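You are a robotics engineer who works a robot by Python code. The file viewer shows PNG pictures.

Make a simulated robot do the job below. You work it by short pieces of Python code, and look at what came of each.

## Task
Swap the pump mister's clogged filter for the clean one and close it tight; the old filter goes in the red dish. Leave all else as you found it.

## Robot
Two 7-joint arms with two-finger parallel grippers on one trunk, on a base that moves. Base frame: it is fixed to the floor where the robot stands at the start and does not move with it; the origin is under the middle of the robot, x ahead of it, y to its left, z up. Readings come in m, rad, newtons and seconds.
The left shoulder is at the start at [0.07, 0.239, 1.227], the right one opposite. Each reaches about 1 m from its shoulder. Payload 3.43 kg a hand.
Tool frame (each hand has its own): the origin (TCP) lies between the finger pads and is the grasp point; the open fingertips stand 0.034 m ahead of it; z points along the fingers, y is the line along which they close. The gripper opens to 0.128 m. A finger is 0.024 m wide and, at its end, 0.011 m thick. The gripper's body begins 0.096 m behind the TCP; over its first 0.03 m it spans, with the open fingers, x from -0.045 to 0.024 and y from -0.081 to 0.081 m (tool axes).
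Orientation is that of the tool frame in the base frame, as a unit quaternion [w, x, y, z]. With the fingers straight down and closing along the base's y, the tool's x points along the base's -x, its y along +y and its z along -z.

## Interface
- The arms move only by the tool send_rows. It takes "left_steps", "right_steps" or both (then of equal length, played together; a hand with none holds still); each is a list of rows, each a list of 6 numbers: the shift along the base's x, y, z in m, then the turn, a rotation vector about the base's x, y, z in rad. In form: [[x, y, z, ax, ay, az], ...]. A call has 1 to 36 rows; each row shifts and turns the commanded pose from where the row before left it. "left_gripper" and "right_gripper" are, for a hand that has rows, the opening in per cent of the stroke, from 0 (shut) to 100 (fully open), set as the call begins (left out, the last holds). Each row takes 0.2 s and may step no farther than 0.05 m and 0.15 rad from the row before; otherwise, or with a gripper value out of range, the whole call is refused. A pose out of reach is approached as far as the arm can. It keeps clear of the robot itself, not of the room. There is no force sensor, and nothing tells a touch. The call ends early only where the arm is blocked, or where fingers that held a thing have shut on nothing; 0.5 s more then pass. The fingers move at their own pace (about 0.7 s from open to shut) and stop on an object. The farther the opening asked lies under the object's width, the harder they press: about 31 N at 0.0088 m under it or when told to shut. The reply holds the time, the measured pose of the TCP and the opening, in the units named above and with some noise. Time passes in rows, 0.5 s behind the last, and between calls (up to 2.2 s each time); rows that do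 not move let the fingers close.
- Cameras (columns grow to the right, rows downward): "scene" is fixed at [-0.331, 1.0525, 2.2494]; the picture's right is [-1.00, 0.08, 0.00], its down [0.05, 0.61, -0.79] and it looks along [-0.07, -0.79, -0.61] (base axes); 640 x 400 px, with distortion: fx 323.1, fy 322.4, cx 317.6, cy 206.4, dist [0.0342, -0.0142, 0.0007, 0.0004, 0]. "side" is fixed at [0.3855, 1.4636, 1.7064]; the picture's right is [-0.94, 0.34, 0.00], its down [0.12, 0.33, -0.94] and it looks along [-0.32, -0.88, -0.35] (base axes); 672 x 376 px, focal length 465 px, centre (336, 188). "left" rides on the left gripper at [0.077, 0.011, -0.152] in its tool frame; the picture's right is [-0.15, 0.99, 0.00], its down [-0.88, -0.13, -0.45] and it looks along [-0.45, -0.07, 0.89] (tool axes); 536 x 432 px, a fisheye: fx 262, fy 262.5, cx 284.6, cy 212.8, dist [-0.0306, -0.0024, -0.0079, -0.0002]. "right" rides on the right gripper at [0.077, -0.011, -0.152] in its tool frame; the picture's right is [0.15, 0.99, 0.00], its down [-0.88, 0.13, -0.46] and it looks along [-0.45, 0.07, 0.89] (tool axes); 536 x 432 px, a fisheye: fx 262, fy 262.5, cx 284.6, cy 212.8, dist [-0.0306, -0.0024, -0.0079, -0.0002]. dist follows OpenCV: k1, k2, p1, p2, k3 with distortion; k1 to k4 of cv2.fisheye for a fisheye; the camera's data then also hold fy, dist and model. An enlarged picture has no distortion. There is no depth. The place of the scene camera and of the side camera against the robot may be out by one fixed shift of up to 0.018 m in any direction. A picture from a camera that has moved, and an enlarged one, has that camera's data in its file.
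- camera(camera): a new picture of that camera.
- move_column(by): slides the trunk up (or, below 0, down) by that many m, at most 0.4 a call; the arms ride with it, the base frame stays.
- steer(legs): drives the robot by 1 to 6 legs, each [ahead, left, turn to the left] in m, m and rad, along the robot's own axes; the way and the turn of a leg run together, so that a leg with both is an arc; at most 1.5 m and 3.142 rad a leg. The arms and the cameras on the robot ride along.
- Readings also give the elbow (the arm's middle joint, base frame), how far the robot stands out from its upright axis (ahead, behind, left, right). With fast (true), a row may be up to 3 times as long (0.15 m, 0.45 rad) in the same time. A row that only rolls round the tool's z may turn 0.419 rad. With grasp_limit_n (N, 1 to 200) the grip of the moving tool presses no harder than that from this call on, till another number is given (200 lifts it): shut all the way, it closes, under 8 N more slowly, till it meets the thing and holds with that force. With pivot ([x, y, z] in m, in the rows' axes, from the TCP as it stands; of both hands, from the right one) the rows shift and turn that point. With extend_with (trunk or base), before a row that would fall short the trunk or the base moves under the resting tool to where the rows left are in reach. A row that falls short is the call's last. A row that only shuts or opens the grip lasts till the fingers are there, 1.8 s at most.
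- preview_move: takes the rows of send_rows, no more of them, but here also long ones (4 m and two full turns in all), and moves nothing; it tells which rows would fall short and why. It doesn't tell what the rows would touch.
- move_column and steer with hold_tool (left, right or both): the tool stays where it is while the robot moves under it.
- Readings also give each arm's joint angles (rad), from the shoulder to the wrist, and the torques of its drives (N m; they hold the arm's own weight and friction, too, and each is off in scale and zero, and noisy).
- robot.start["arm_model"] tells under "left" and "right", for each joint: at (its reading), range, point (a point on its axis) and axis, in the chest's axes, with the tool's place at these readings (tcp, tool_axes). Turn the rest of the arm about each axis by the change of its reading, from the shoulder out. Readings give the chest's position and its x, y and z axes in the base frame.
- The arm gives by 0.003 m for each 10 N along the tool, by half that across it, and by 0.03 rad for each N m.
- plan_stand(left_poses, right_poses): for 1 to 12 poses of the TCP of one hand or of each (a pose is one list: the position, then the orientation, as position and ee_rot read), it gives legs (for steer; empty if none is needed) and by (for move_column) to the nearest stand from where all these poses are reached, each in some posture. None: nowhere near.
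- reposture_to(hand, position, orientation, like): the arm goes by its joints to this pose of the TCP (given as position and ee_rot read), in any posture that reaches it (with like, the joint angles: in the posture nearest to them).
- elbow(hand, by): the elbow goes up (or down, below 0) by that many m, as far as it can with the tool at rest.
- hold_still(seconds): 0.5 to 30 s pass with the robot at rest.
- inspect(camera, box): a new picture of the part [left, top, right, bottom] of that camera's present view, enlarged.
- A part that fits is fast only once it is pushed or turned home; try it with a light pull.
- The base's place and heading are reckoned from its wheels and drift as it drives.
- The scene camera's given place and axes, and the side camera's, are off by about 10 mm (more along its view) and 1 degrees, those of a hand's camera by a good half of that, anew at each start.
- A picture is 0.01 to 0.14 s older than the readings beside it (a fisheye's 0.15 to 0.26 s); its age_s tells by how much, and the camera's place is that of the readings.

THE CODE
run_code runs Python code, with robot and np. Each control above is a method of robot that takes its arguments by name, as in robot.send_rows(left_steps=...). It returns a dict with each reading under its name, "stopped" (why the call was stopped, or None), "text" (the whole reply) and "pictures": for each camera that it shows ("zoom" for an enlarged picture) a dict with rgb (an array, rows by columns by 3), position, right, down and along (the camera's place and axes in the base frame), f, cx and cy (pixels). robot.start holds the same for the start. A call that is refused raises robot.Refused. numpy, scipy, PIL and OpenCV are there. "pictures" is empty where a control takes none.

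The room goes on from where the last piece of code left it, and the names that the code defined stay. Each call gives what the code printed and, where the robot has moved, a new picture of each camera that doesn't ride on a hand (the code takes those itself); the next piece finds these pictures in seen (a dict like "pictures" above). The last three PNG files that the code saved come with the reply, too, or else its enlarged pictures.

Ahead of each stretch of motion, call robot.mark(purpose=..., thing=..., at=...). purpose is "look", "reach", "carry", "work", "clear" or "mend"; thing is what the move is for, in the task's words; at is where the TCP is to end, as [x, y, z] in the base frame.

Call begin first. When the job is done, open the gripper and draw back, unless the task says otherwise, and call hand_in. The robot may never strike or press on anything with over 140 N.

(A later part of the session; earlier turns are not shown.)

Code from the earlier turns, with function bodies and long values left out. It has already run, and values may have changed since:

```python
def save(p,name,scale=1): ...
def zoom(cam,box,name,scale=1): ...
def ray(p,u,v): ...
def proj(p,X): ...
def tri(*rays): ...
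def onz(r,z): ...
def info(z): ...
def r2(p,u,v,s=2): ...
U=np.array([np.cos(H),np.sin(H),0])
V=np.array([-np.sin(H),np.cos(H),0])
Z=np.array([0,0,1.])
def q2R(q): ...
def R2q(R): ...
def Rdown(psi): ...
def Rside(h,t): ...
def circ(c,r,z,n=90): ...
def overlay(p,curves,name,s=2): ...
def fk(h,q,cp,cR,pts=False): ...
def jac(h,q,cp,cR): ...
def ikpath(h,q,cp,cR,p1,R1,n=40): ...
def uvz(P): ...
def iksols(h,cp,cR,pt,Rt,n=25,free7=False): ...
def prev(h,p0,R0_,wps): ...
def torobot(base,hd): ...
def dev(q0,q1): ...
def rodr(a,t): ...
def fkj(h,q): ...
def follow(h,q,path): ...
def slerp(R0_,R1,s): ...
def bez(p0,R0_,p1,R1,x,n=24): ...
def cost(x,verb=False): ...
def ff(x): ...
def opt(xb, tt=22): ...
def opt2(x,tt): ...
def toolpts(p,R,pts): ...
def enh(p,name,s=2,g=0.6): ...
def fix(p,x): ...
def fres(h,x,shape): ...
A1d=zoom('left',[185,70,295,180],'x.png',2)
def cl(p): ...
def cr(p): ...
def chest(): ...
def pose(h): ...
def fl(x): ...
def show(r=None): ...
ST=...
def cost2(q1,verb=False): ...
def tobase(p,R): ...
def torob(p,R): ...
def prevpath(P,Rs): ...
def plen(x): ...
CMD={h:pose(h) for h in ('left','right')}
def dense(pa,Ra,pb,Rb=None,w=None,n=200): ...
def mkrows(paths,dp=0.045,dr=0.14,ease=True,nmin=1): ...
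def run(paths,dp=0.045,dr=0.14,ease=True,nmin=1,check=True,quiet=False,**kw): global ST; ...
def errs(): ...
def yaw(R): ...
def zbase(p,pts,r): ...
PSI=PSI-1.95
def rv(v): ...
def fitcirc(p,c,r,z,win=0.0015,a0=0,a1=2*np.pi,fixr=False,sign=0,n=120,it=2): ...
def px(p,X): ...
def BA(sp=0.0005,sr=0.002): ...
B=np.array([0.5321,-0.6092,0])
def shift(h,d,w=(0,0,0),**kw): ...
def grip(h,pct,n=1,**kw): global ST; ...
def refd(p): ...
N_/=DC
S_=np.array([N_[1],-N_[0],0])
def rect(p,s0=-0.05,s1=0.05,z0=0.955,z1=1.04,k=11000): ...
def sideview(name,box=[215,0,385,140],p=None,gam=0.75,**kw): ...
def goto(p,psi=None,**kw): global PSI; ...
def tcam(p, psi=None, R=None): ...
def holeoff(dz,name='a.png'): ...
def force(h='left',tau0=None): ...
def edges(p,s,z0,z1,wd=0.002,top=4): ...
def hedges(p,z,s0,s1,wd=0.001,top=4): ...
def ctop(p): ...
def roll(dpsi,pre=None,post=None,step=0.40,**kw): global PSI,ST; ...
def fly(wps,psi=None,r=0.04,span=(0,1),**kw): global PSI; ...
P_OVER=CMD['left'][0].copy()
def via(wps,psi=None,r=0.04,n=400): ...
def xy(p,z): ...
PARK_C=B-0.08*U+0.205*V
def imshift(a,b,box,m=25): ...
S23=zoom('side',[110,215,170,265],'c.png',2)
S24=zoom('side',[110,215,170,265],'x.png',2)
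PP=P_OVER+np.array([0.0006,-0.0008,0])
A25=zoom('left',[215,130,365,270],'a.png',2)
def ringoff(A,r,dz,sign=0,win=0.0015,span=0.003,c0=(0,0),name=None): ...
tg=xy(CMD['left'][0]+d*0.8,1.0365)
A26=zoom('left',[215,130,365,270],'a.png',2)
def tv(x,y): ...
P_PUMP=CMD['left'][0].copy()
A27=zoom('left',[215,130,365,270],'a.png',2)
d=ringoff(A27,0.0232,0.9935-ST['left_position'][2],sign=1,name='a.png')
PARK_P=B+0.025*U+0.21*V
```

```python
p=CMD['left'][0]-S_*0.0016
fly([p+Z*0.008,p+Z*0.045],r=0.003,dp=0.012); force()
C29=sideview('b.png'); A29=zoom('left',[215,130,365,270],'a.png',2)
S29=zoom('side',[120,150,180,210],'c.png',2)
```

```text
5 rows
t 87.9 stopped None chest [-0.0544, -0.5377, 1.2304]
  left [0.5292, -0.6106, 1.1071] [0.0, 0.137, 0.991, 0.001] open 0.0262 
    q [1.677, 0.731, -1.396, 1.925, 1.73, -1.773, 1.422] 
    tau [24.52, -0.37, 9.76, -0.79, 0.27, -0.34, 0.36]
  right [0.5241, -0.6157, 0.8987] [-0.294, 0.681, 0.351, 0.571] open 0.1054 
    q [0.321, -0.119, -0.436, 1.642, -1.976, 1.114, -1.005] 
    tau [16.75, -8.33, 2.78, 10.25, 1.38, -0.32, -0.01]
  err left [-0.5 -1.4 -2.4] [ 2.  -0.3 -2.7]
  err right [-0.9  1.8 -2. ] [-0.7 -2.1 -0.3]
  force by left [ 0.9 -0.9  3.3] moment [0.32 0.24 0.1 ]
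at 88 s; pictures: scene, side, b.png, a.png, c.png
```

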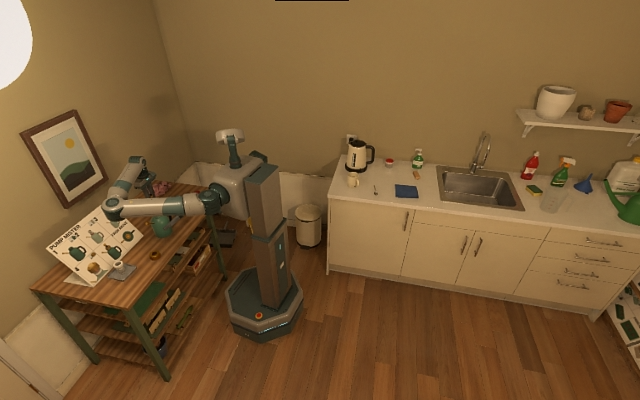

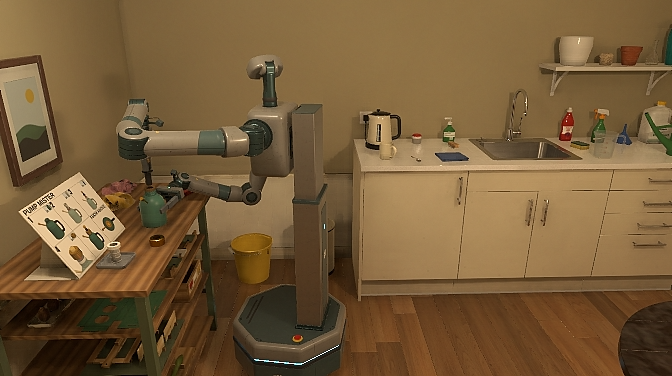

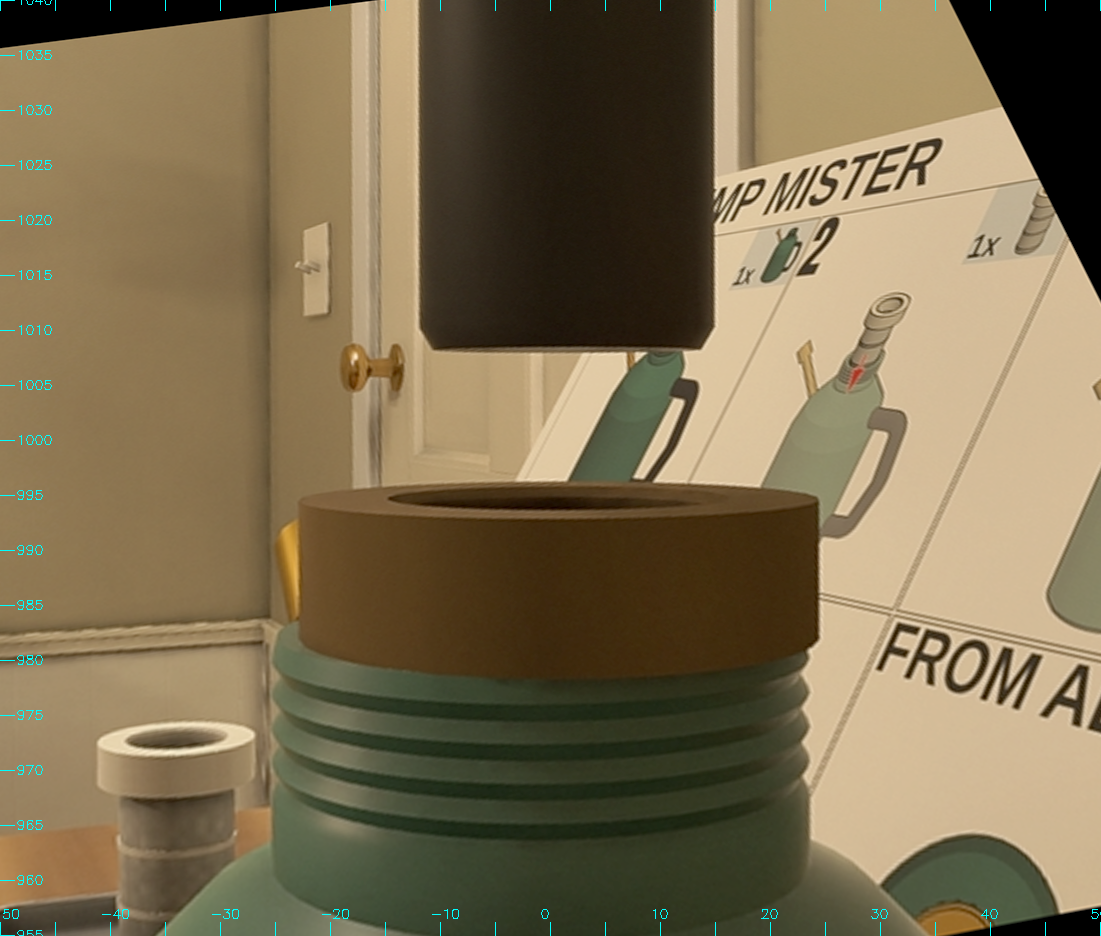

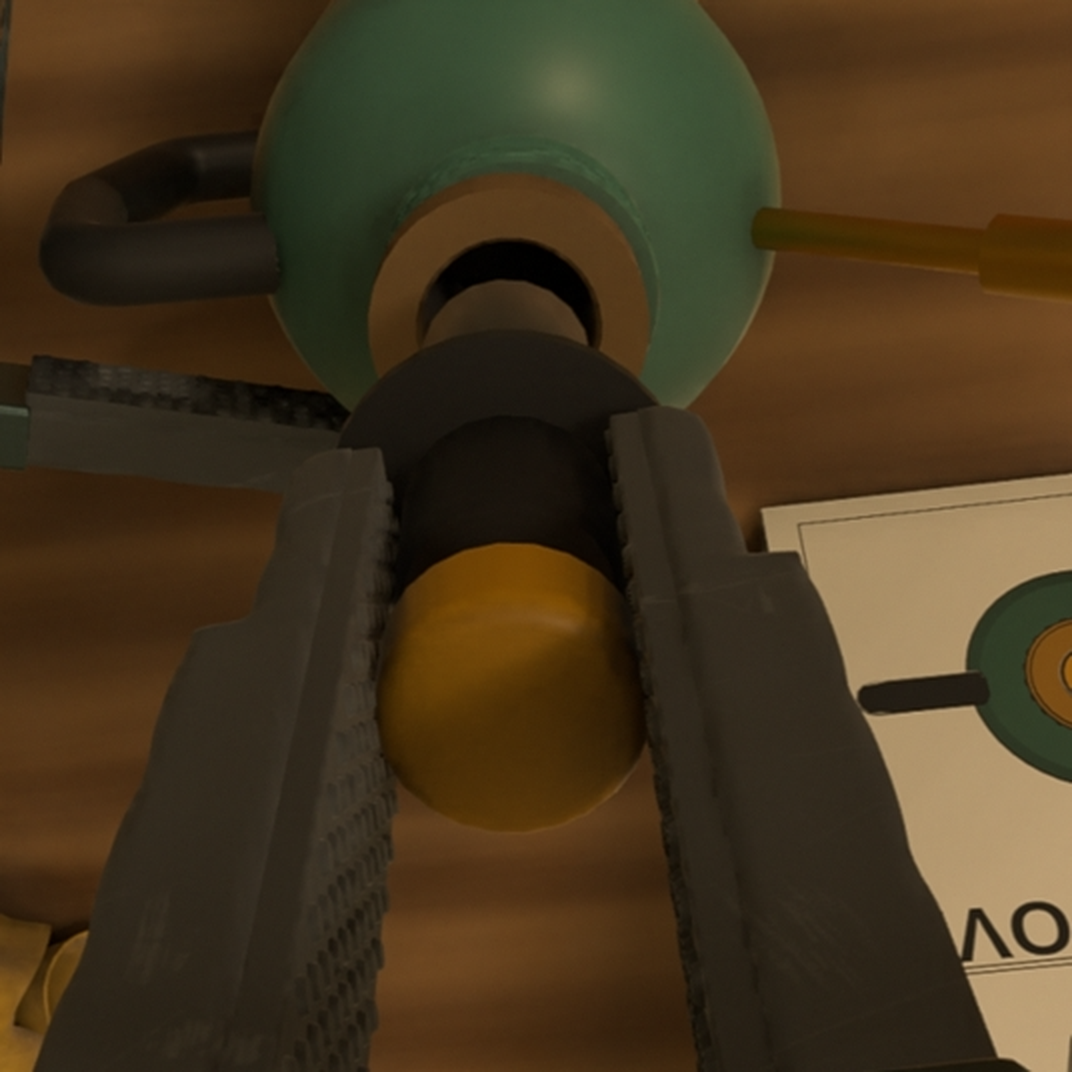

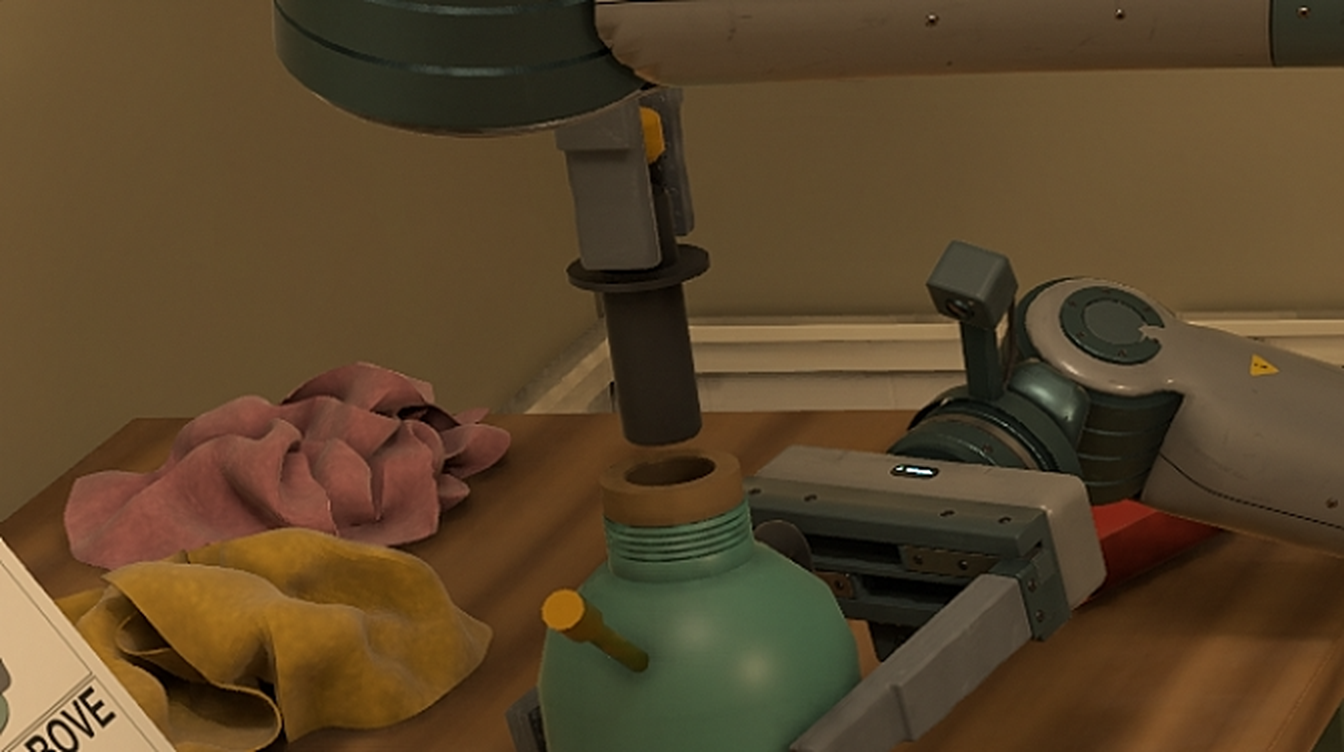

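```python
P_POUT=CMD['left'][0].copy()
robot.mark(purpose='carry',thing="pump mister's pump",at=fl(xy(PARK_P,0.9213)))
fly([xy(P_POUT,1.145),xy(PARK_P,1.135),xy(PARK_P,0.932)],r=[0.03,0.07],dp=0.035)
tau=np.array(ST['left_joint torques'])
S30=zoom('side',[105,205,165,260],'a.png',2); z0=ST['left_position'][2]
goto(xy(PARK_P,0.9215),nmin=4); force('left',tau)
S31=zoom('side',[105,205,165,260],'b.png',2)
A31=zoom('left',[215,130,365,270],'c.png',2)
```

```text
13 rows
t 90.9 stopped None chest [-0.0529, -0.5352, 1.2305]
  left [0.6171, -0.4164, 0.9301] [0.0, 0.137, 0.991, 0.001] open 0.0262 
    q [1.435, 1.152, -1.562, 1.89, 1.478, -1.48, 0.948] 
    tau [17.3, 1.8, 9.69, 1.11, 0.17, -0.16, 0.24]
  right [0.524, -0.6158, 0.8987] [-0.294, 0.681, 0.351, 0.571] open 0.1054 
    q [0.321, -0.117, -0.436, 1.644, -1.974, 1.115, -1.004] 
    tau [16.21, -9.9, 2.25, 9.3, 1.33, -0.62, -0.2]
  err left [-1.9 -0.  -1.9] [ 2.  -0.3 -2.7]
  err right [-1.   1.7 -2. ] [-0.7 -2.1 -0.3]
4 rows
t 91.8 stopped None chest [-0.053, -0.5353, 1.2305]
  left [0.6176, -0.417, 0.9222] [0.0, 0.138, 0.99, 0.0] open 0.0262 
    q [1.419, 1.152, -1.566, 1.887, 1.468, -1.463, 0.944] 
    tau [15.7, 3.99, 9.02, 1.23, 0.19, -0.29, 0.23]
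  right [0.524, -0.6158, 0.8987] [-0.294, 0.681, 0.351, 0.571] open 0.1054 
    q [0.321, -0.117, -0.436, 1.644, -1.974, 1.115, -1.004] 
    tau [16.38, -8.95, 2.22, 9.11, 1.37, -0.38, -0.02]
  err left [-1.4 -0.6  0.7] [ 0.  0. -5.]
  err right [-1.   1.7 -2. ] [-0.7 -2.1 -0.3]
  force by left [-0.6  2.2 -1.8] moment [-0.38 -0.07 -0.01]
at 92 s; pictures: scene, side, a.png, b.png, c.png
```

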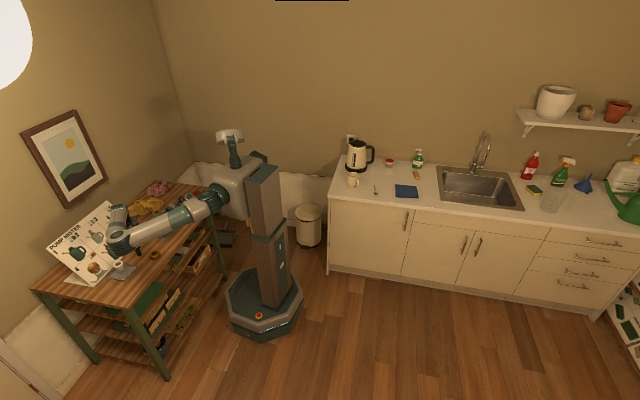

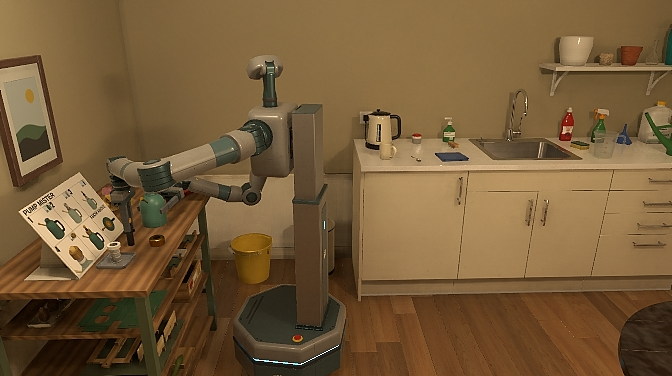

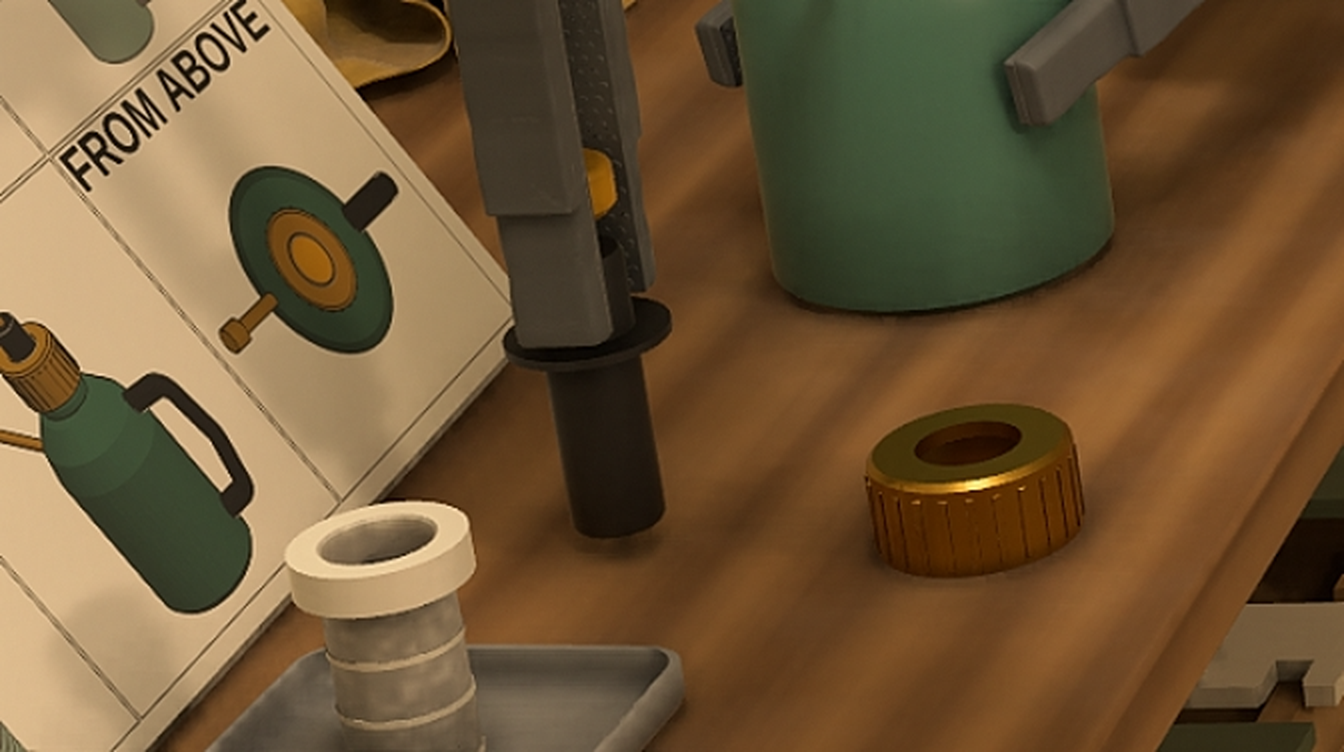

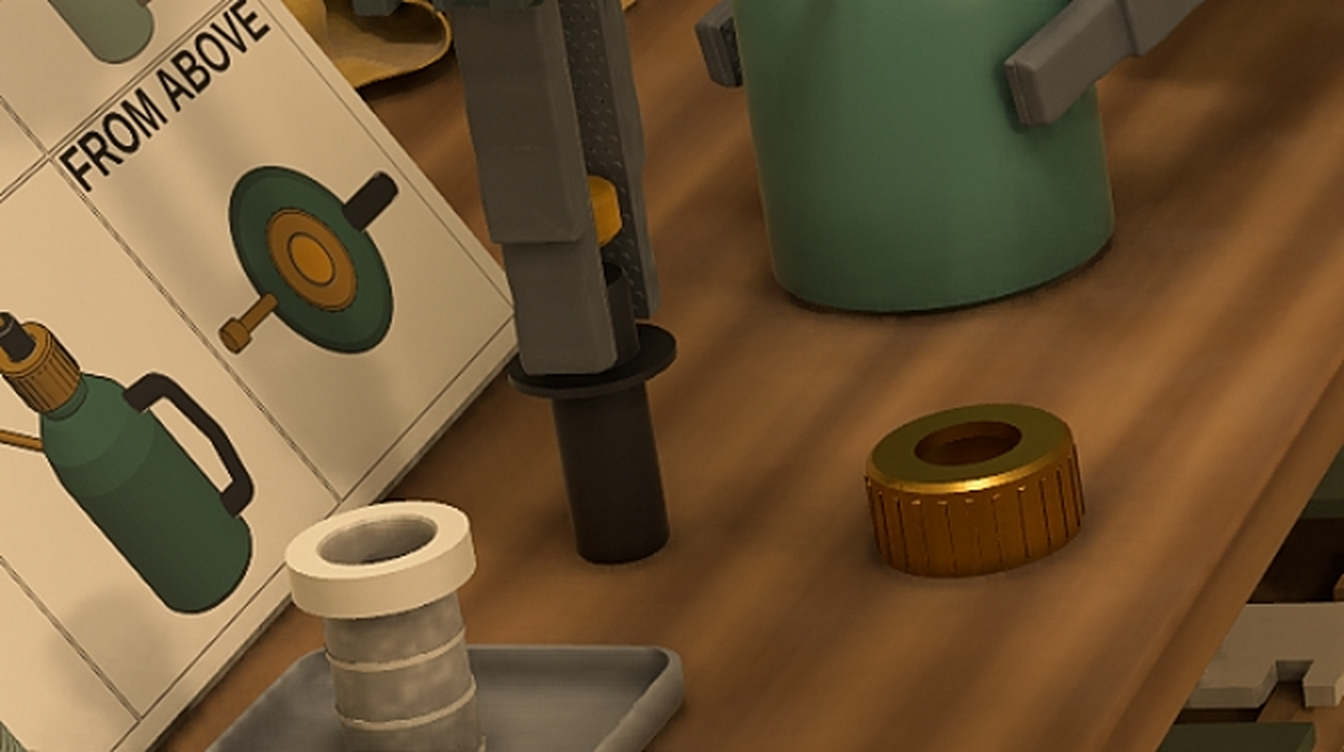

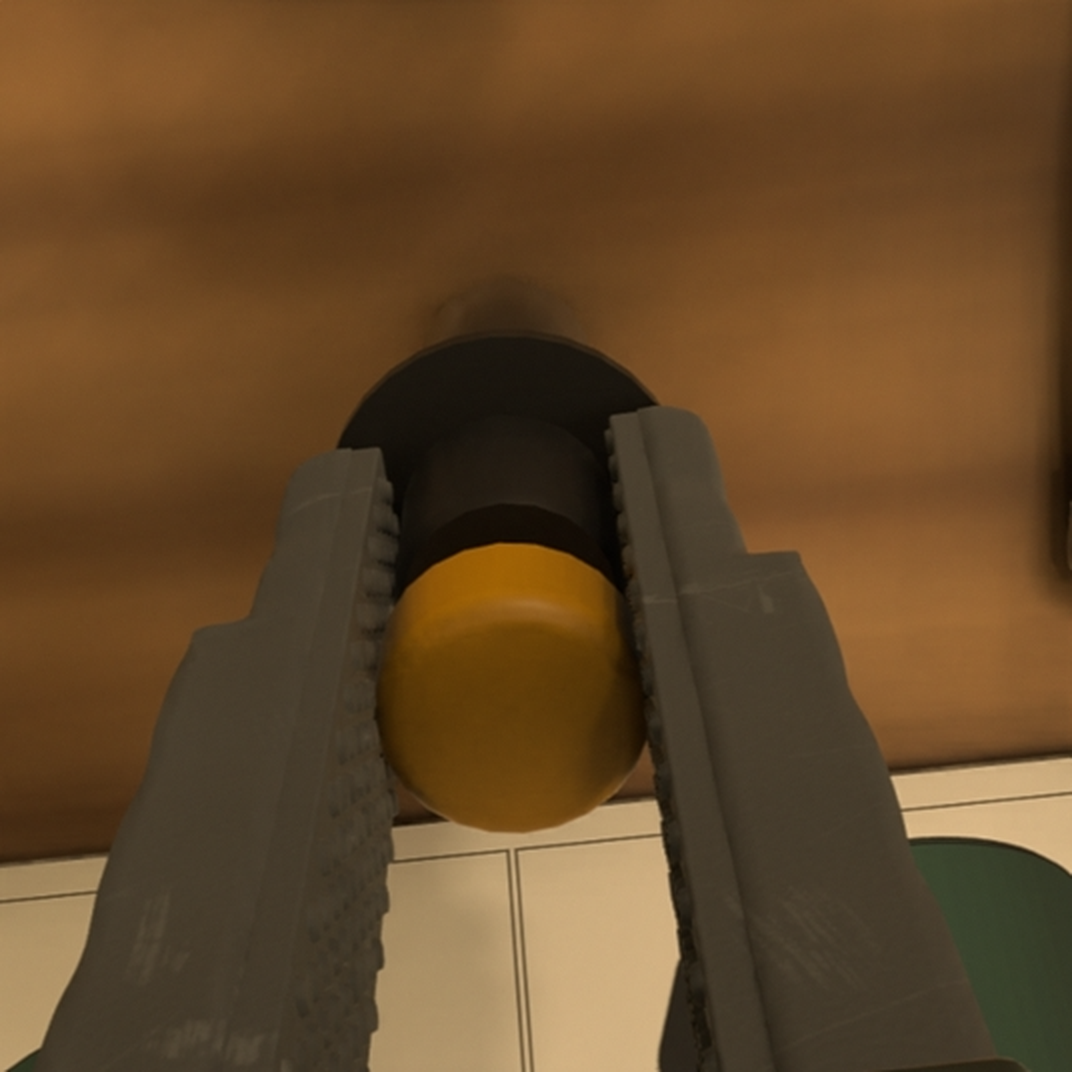

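```python
P_PPARK=CMD['left'][0].copy(); M_PPARK=pose('left')[0]
robot.mark(purpose='clear',thing="pump mister's pump",at=fl(xy(PARK_P,1.0)))
grip('left',52,n=2)
S32=zoom('side',[105,205,165,260],'x.png',2); sh_=imshift(S31,S32,(270,195,340,285)); print('pump shift on release',sh_)
A32=zoom('left',[215,130,365,270],'x.png',2)
assert abs(sh_[0])<3 and abs(sh_[1])<4 and sh_[2]>0.85
PF=P_PUMP+np.array([0.0004,-0.0002,0])
robot.mark(purpose='reach',thing='clogged filter',at=fl(xy(PF,1.0167)))
fly([xy(PARK_P,1.085),xy(PF,1.085),xy(PF,1.0175)],r=[0.06,0.035],dp=0.035)
A33=zoom('left',[215,130,365,270],'a.png',2); C33=sideview('b.png')
d=ringoff(A33,0.0152,0.9914-ST['left_position'][2],sign=1,name='a.png')
```

```text
t 92.5 stopped None chest [-0.0531, -0.5353, 1.2305]
  left [0.6175, -0.4167, 0.9207] [-0.002, 0.138, 0.99, -0.001] open 0.0658 
    q [1.415, 1.152, -1.566, 1.883, 1.468, -1.459, 0.941] 
    tau [17.34, 2.41, 9.45, 1.64, 0.18, -0.29, 0.29]
  right [0.524, -0.6158, 0.8987] [-0.294, 0.681, 0.351, 0.571] open 0.1054 
    q [0.321, -0.117, -0.436, 1.642, -1.974, 1.115, -1.004] 
    tau [15.85, -9.59, 2.68, 9.28, 1.42, -0.72, -0.27]
  err left [-1.5 -0.3 -0.8] [-1.4  4.2 -5. ]
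  err right [-1.   1.7 -2. ] [-0.7 -2.1 -0.3]
pump shift on release (0.0, 0.5, 0.929)
13 rows
t 95.7 stopped None chest [-0.0537, -0.5365, 1.2314]
  left [0.5309, -0.6122, 1.0152] [-0.002, 0.138, 0.99, 0.0] open 0.0658 
    q [1.571, 0.75, -1.508, 1.962, 1.595, -1.628, 1.415] 
    tau [22.38, 0.74, 9.35, 0.59, 0.09, -0.22, 0.28]
  right [0.5241, -0.6157, 0.8987] [-0.294, 0.681, 0.351, 0.571] open 0.1054 
    q [0.321, -0.119, -0.436, 1.642, -1.974, 1.114, -1.005] 
    tau [15.77, -9.12, 2.64, 9.88, 1.4, -0.53, 0.01]
  err left [-0.4 -1.7 -2.3] [ 0.5  4.  -5. ]
  err right [-0.9  1.8 -2. ] [-0.7 -2.1 -0.3]
ring rel TCP mm [ -1.93   0.51 -23.8 ] r 14.26 98 tool xy [ 2.   -0.03]
at 96 s; pictures: scene, side, x.png, b.png, a.png
```

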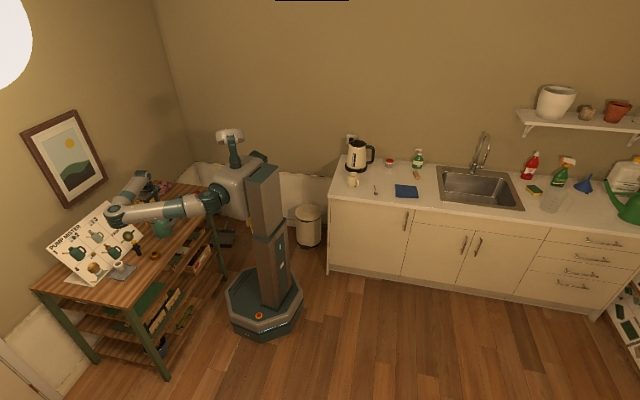

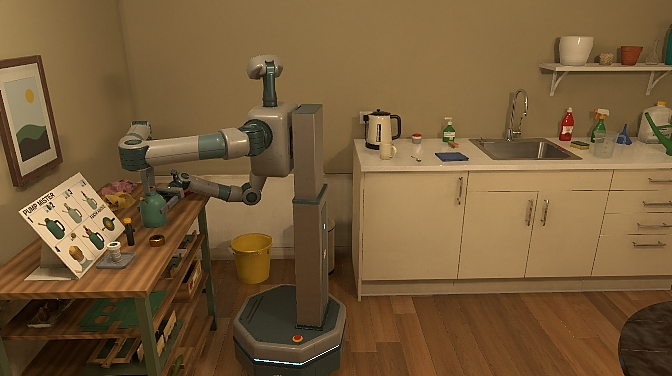

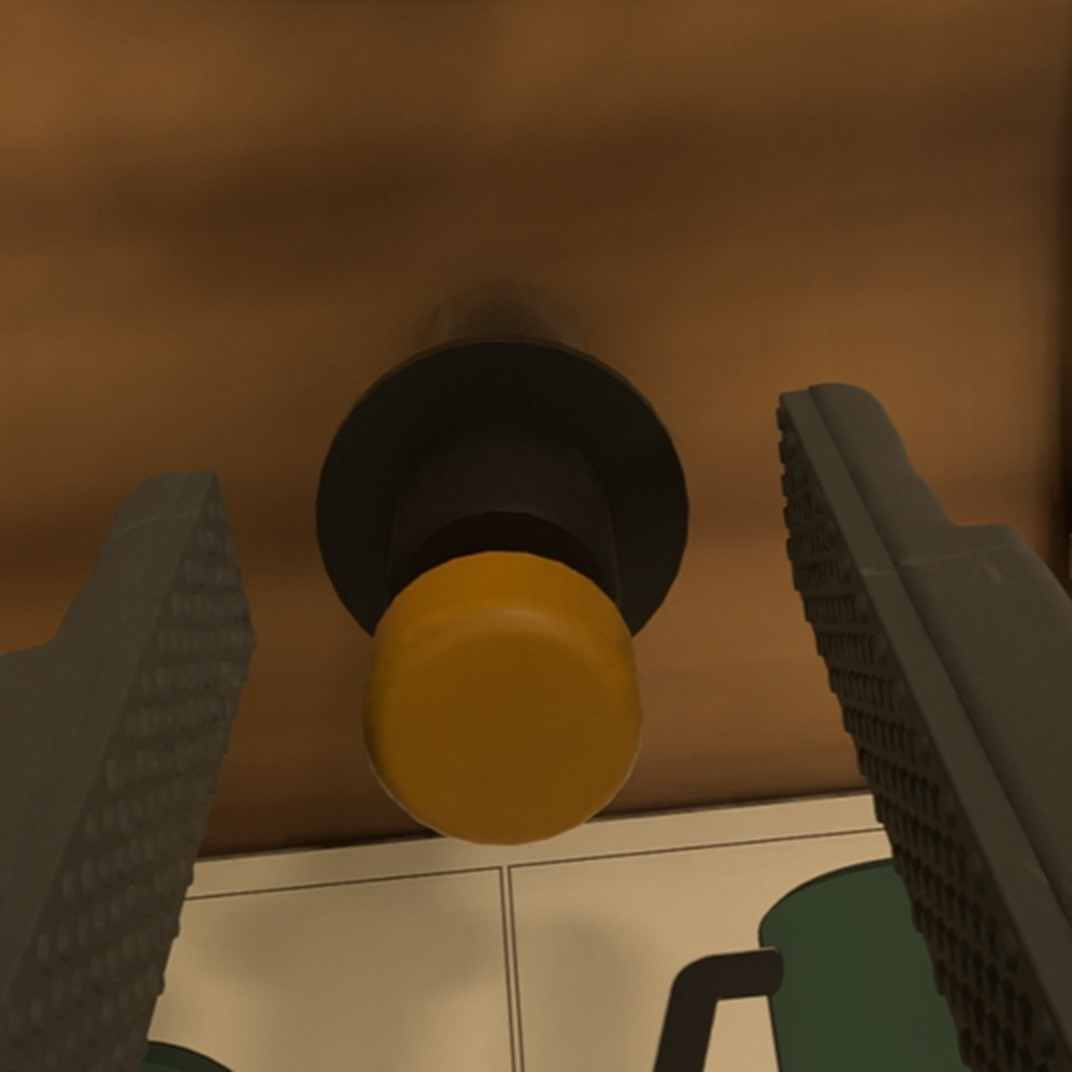

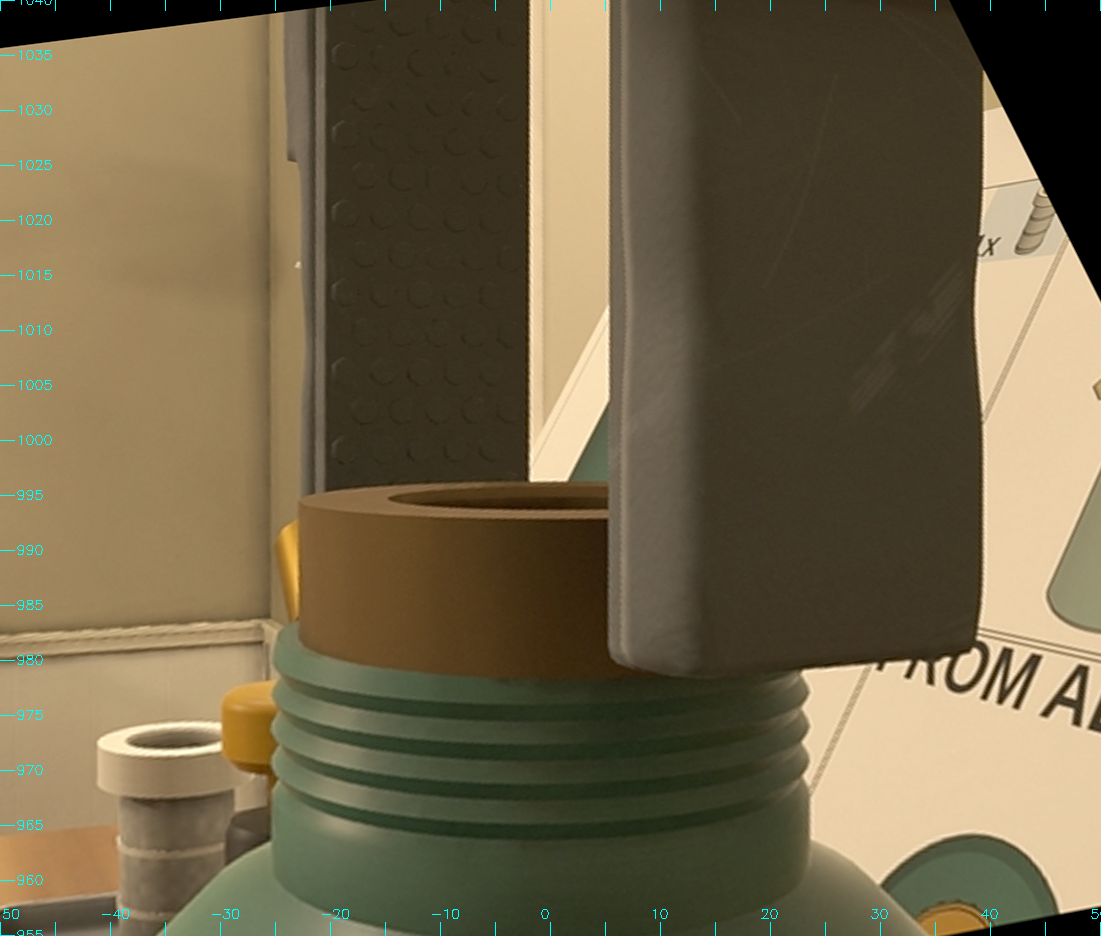

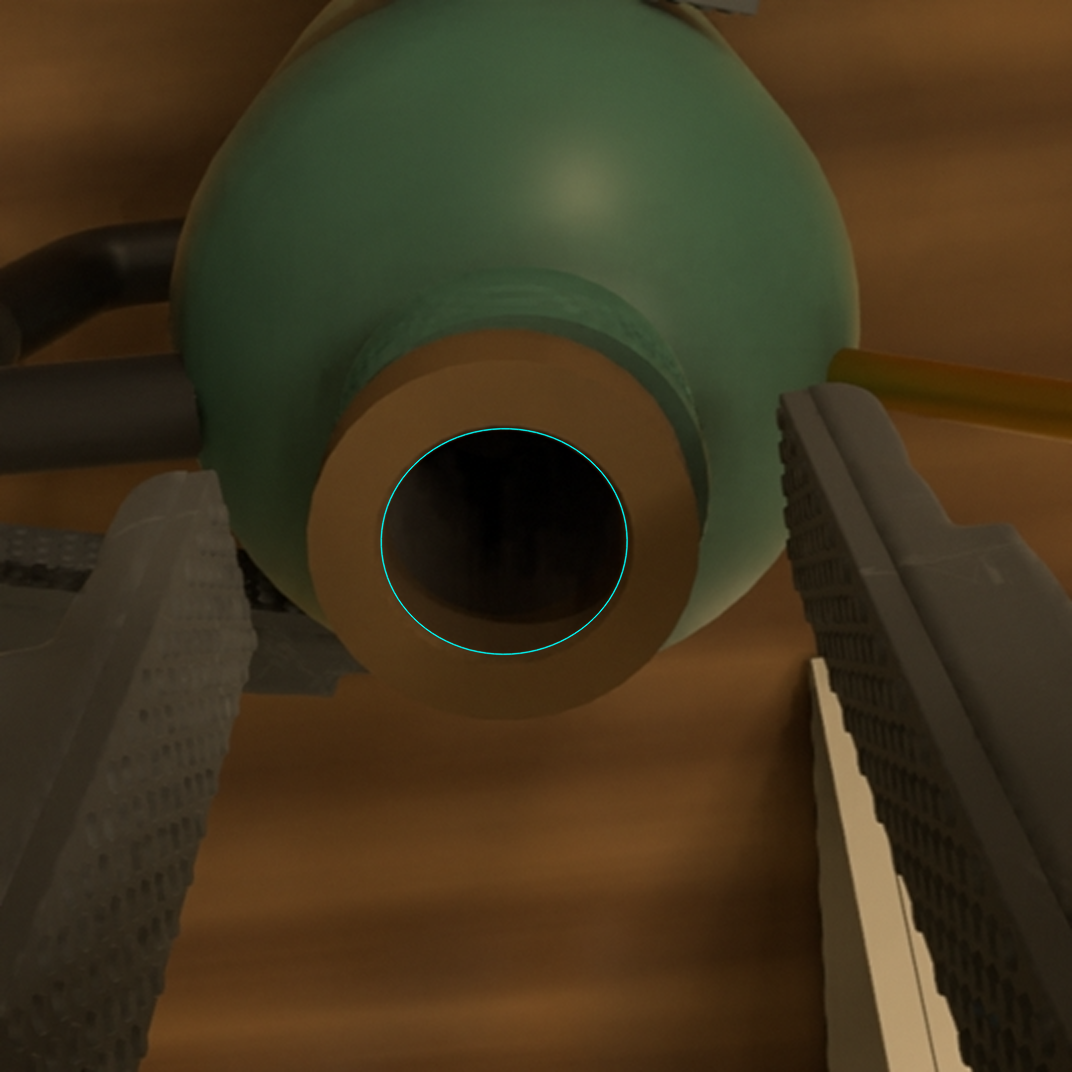

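```python
dc=np.array([onz(r2(cl(A1d),u,v),0.845) for u,v in [(260,275),(888,345),(845,877),(280,818)]]); Dish=dc.mean(0)*[1,1,0]; print(uvz(dc),uvz(Dish),Dish)
grip('left',0,grasp_limit_n=18)
P_FILT=CMD['left'][0].copy(); M_FILT=pose('left')[0]
A34=zoom('left',[215,130,365,270],'x.png',2); C34=sideview('x.png')
robot.mark(purpose='carry',thing='clogged filter',at=fl(xy(Dish,0.922)))
p=CMD['left'][0]-S_*0.0022+N_*0.001
fly([p+Z*0.012,p+Z*0.078],r=0.004,dp=0.014); force()
C35=sideview('b.png'); A35=zoom('left',[215,130,365,270],'a.png',2)
```

```text
[[-0.09, -0.415, 0.845], [-0.033, -0.288, 0.845], [0.077, -0.338, 0.845], [0.019, -0.466, 0.845]] [[-0.007, -0.377, 0.0]] [ 0.4124124  -0.96661631  0.        ]
t 96.8 stopped None chest [-0.0537, -0.5365, 1.2314]
  left [0.5313, -0.6104, 1.0159] [-0.001, 0.138, 0.99, -0.001] open 0.0451 
    q [1.573, 0.754, -1.506, 1.963, 1.593, -1.628, 1.415] 
    tau [22.49, 0.95, 8.67, 0.31, 0.19, -0.19, 0.28]
  right [0.5241, -0.6157, 0.8987] [-0.294, 0.681, 0.351, 0.571] open 0.1054 
    q [0.321, -0.119, -0.436, 1.642, -1.976, 1.114, -1.005] 
    tau [16.5, -8.96, 2.99, 9.68, 1.34, -0.59, -0.21]
  err left [-0.   0.1 -1.6] [-1.7  2.3 -5. ]
  err right [-0.9  1.8 -2. ] [-0.7 -2.1 -0.3]
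7 rows
t 98.7 stopped None chest [-0.0537, -0.5365, 1.2314]
  left [0.528, -0.6096, 1.0942] [-0.001, 0.138, 0.99, -0.001] open 0.0453 
    q [1.681, 0.744, -1.435, 1.941, 1.723, -1.735, 1.419] 
    tau [24.07, 0.88, 9.97, -1.03, 0.22, -0.49, 0.23]
  right [0.5241, -0.6157, 0.8987] [-0.295, 0.681, 0.352, 0.57] open 0.1054 
    q [0.321, -0.119, -0.436, 1.642, -1.976, 1.114, -1.005] 
    tau [15.98, -8.2, 2.34, 9.94, 1.32, -0.37, -0.01]
  err left [-2.3 -1.3 -1.3] [-1.7  2.3 -5. ]
  err right [-0.9  1.8 -2. ] [-1.2 -0.6  2.8]
  force by left [1.9 0.5 3.4] moment [ 0.12  0.38 -0.02]
at 99 s; pictures: scene, side, x.png, b.png, a.png
```

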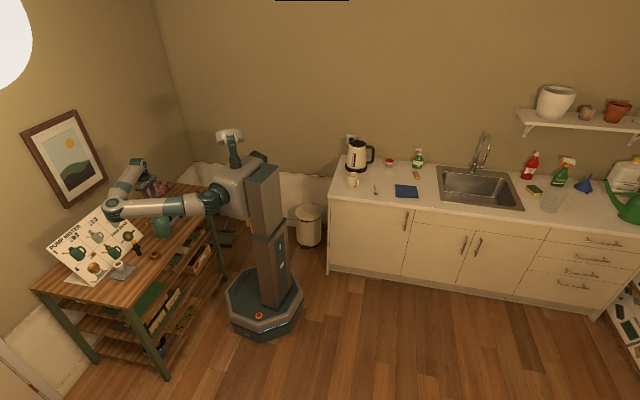

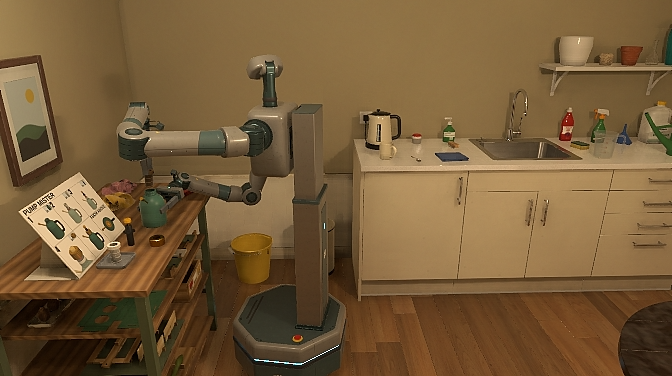

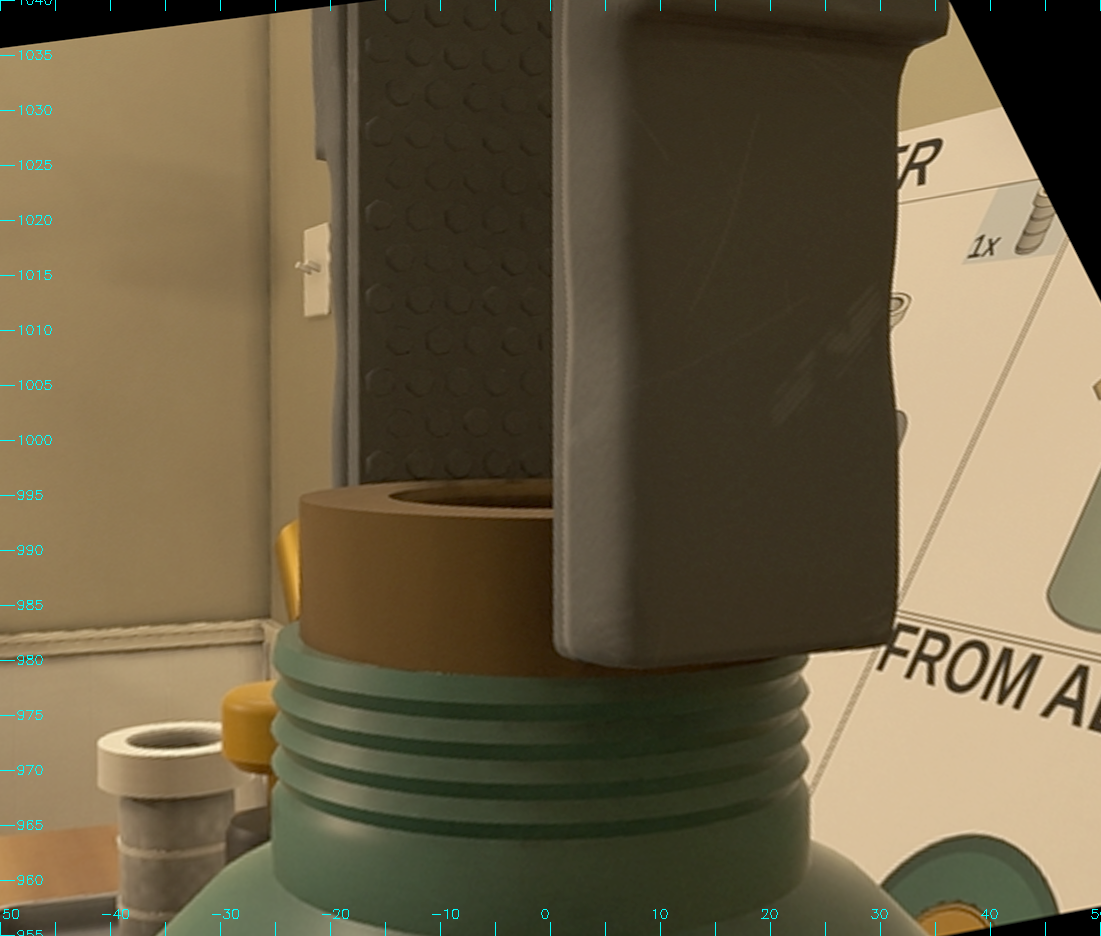

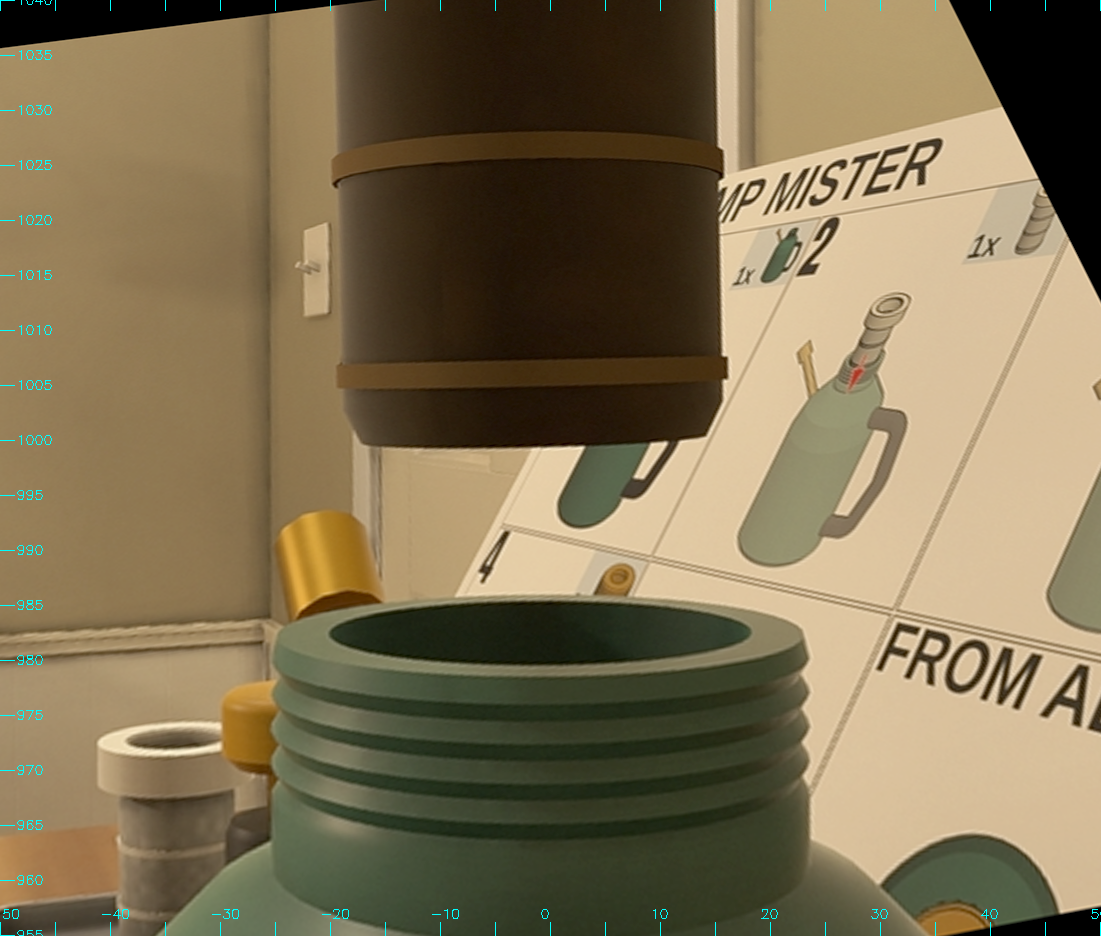

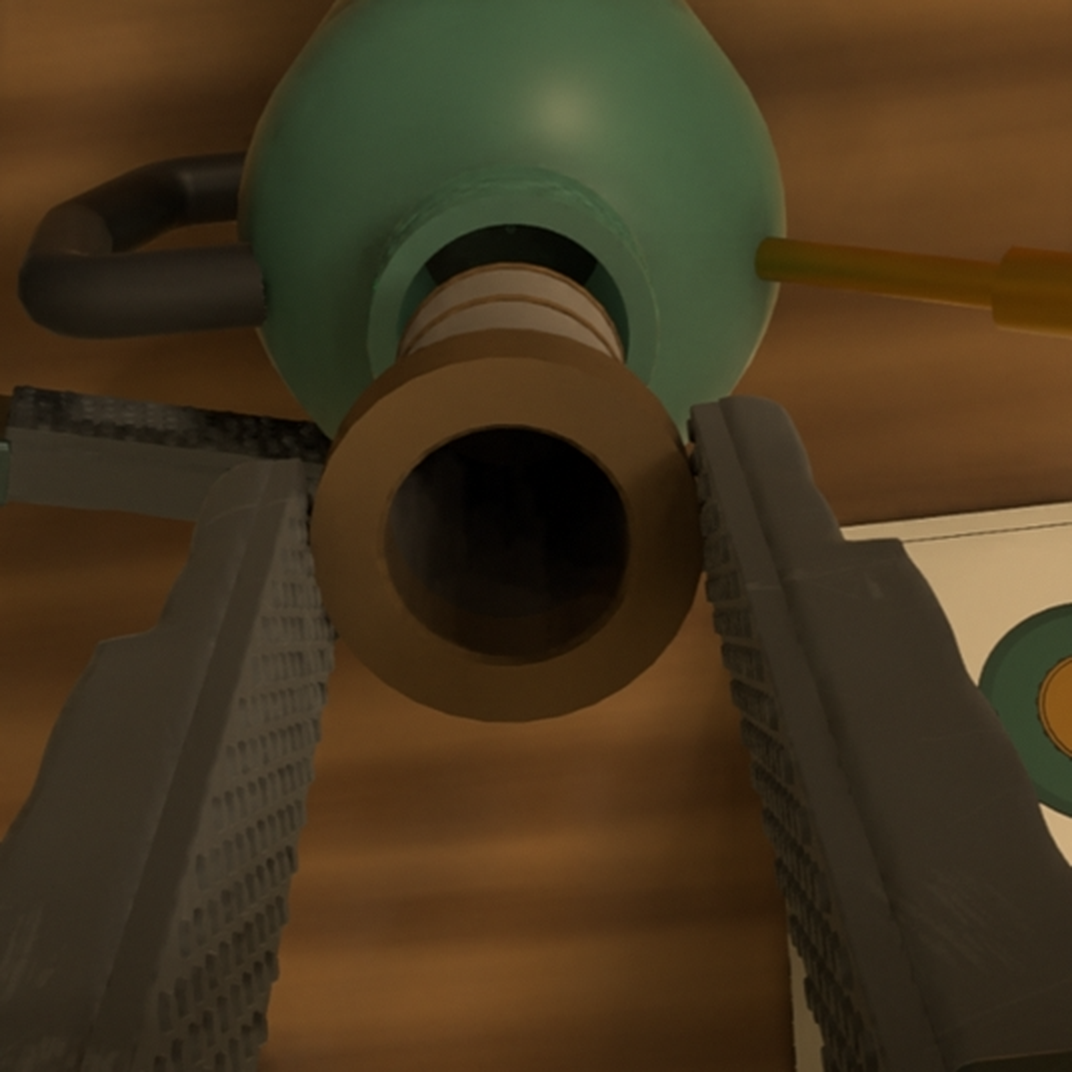

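```python
P_FOUT=CMD['left'][0].copy()
DP=Dish+0.003*U-0.003*V
robot.mark(purpose='carry',thing='clogged filter',at=fl(xy(DP,0.92)))
fly([xy(P_FOUT,1.175),xy(DP,1.16),xy(DP,0.938)],r=[0.06,0.10],dp=0.04)
tau=np.array(ST['left_joint torques'])
L36=robot.camera(camera='left')['pictures']['left']; save(L36,'a.png',2)
A36=zoom('left',[190,90,390,280],'x.png',2)
S36=zoom('side',[150,150,220,210],'b.png',2)
S36b=zoom('scene',[150,160,220,220],'c.png',2)
```

```text
17 rows
t 103.2 stopped None chest [-0.0556, -0.5395, 1.2306]
  left [0.4107, -0.9714, 0.9372] [-0.001, 0.139, 0.99, 0.0] open 0.0453 
    q [1.52, -0.148, -1.656, 1.134, 1.555, -1.477, 1.489] 
    tau [26.69, 0.32, 9.79, 0.13, 0.21, -0.21, 0.33]
  right [0.5248, -0.6174, 0.8993] [-0.294, 0.681, 0.351, 0.57] open 0.1054 
    q [0.321, -0.119, -0.438, 1.644, -1.979, 1.114, -1.002] 
    tau [16.59, -9.32, 2.74, 10.48, 1.76, -0.84, -0.21]
  err left [-3.7 -1.  -0.8] [ 0.3  2.  -7. ]
  err right [-0.2  0.1 -1.4] [-1.4 -0.7  0.3]
at 103 s; pictures: scene, side, x.png, b.png, c.png
```

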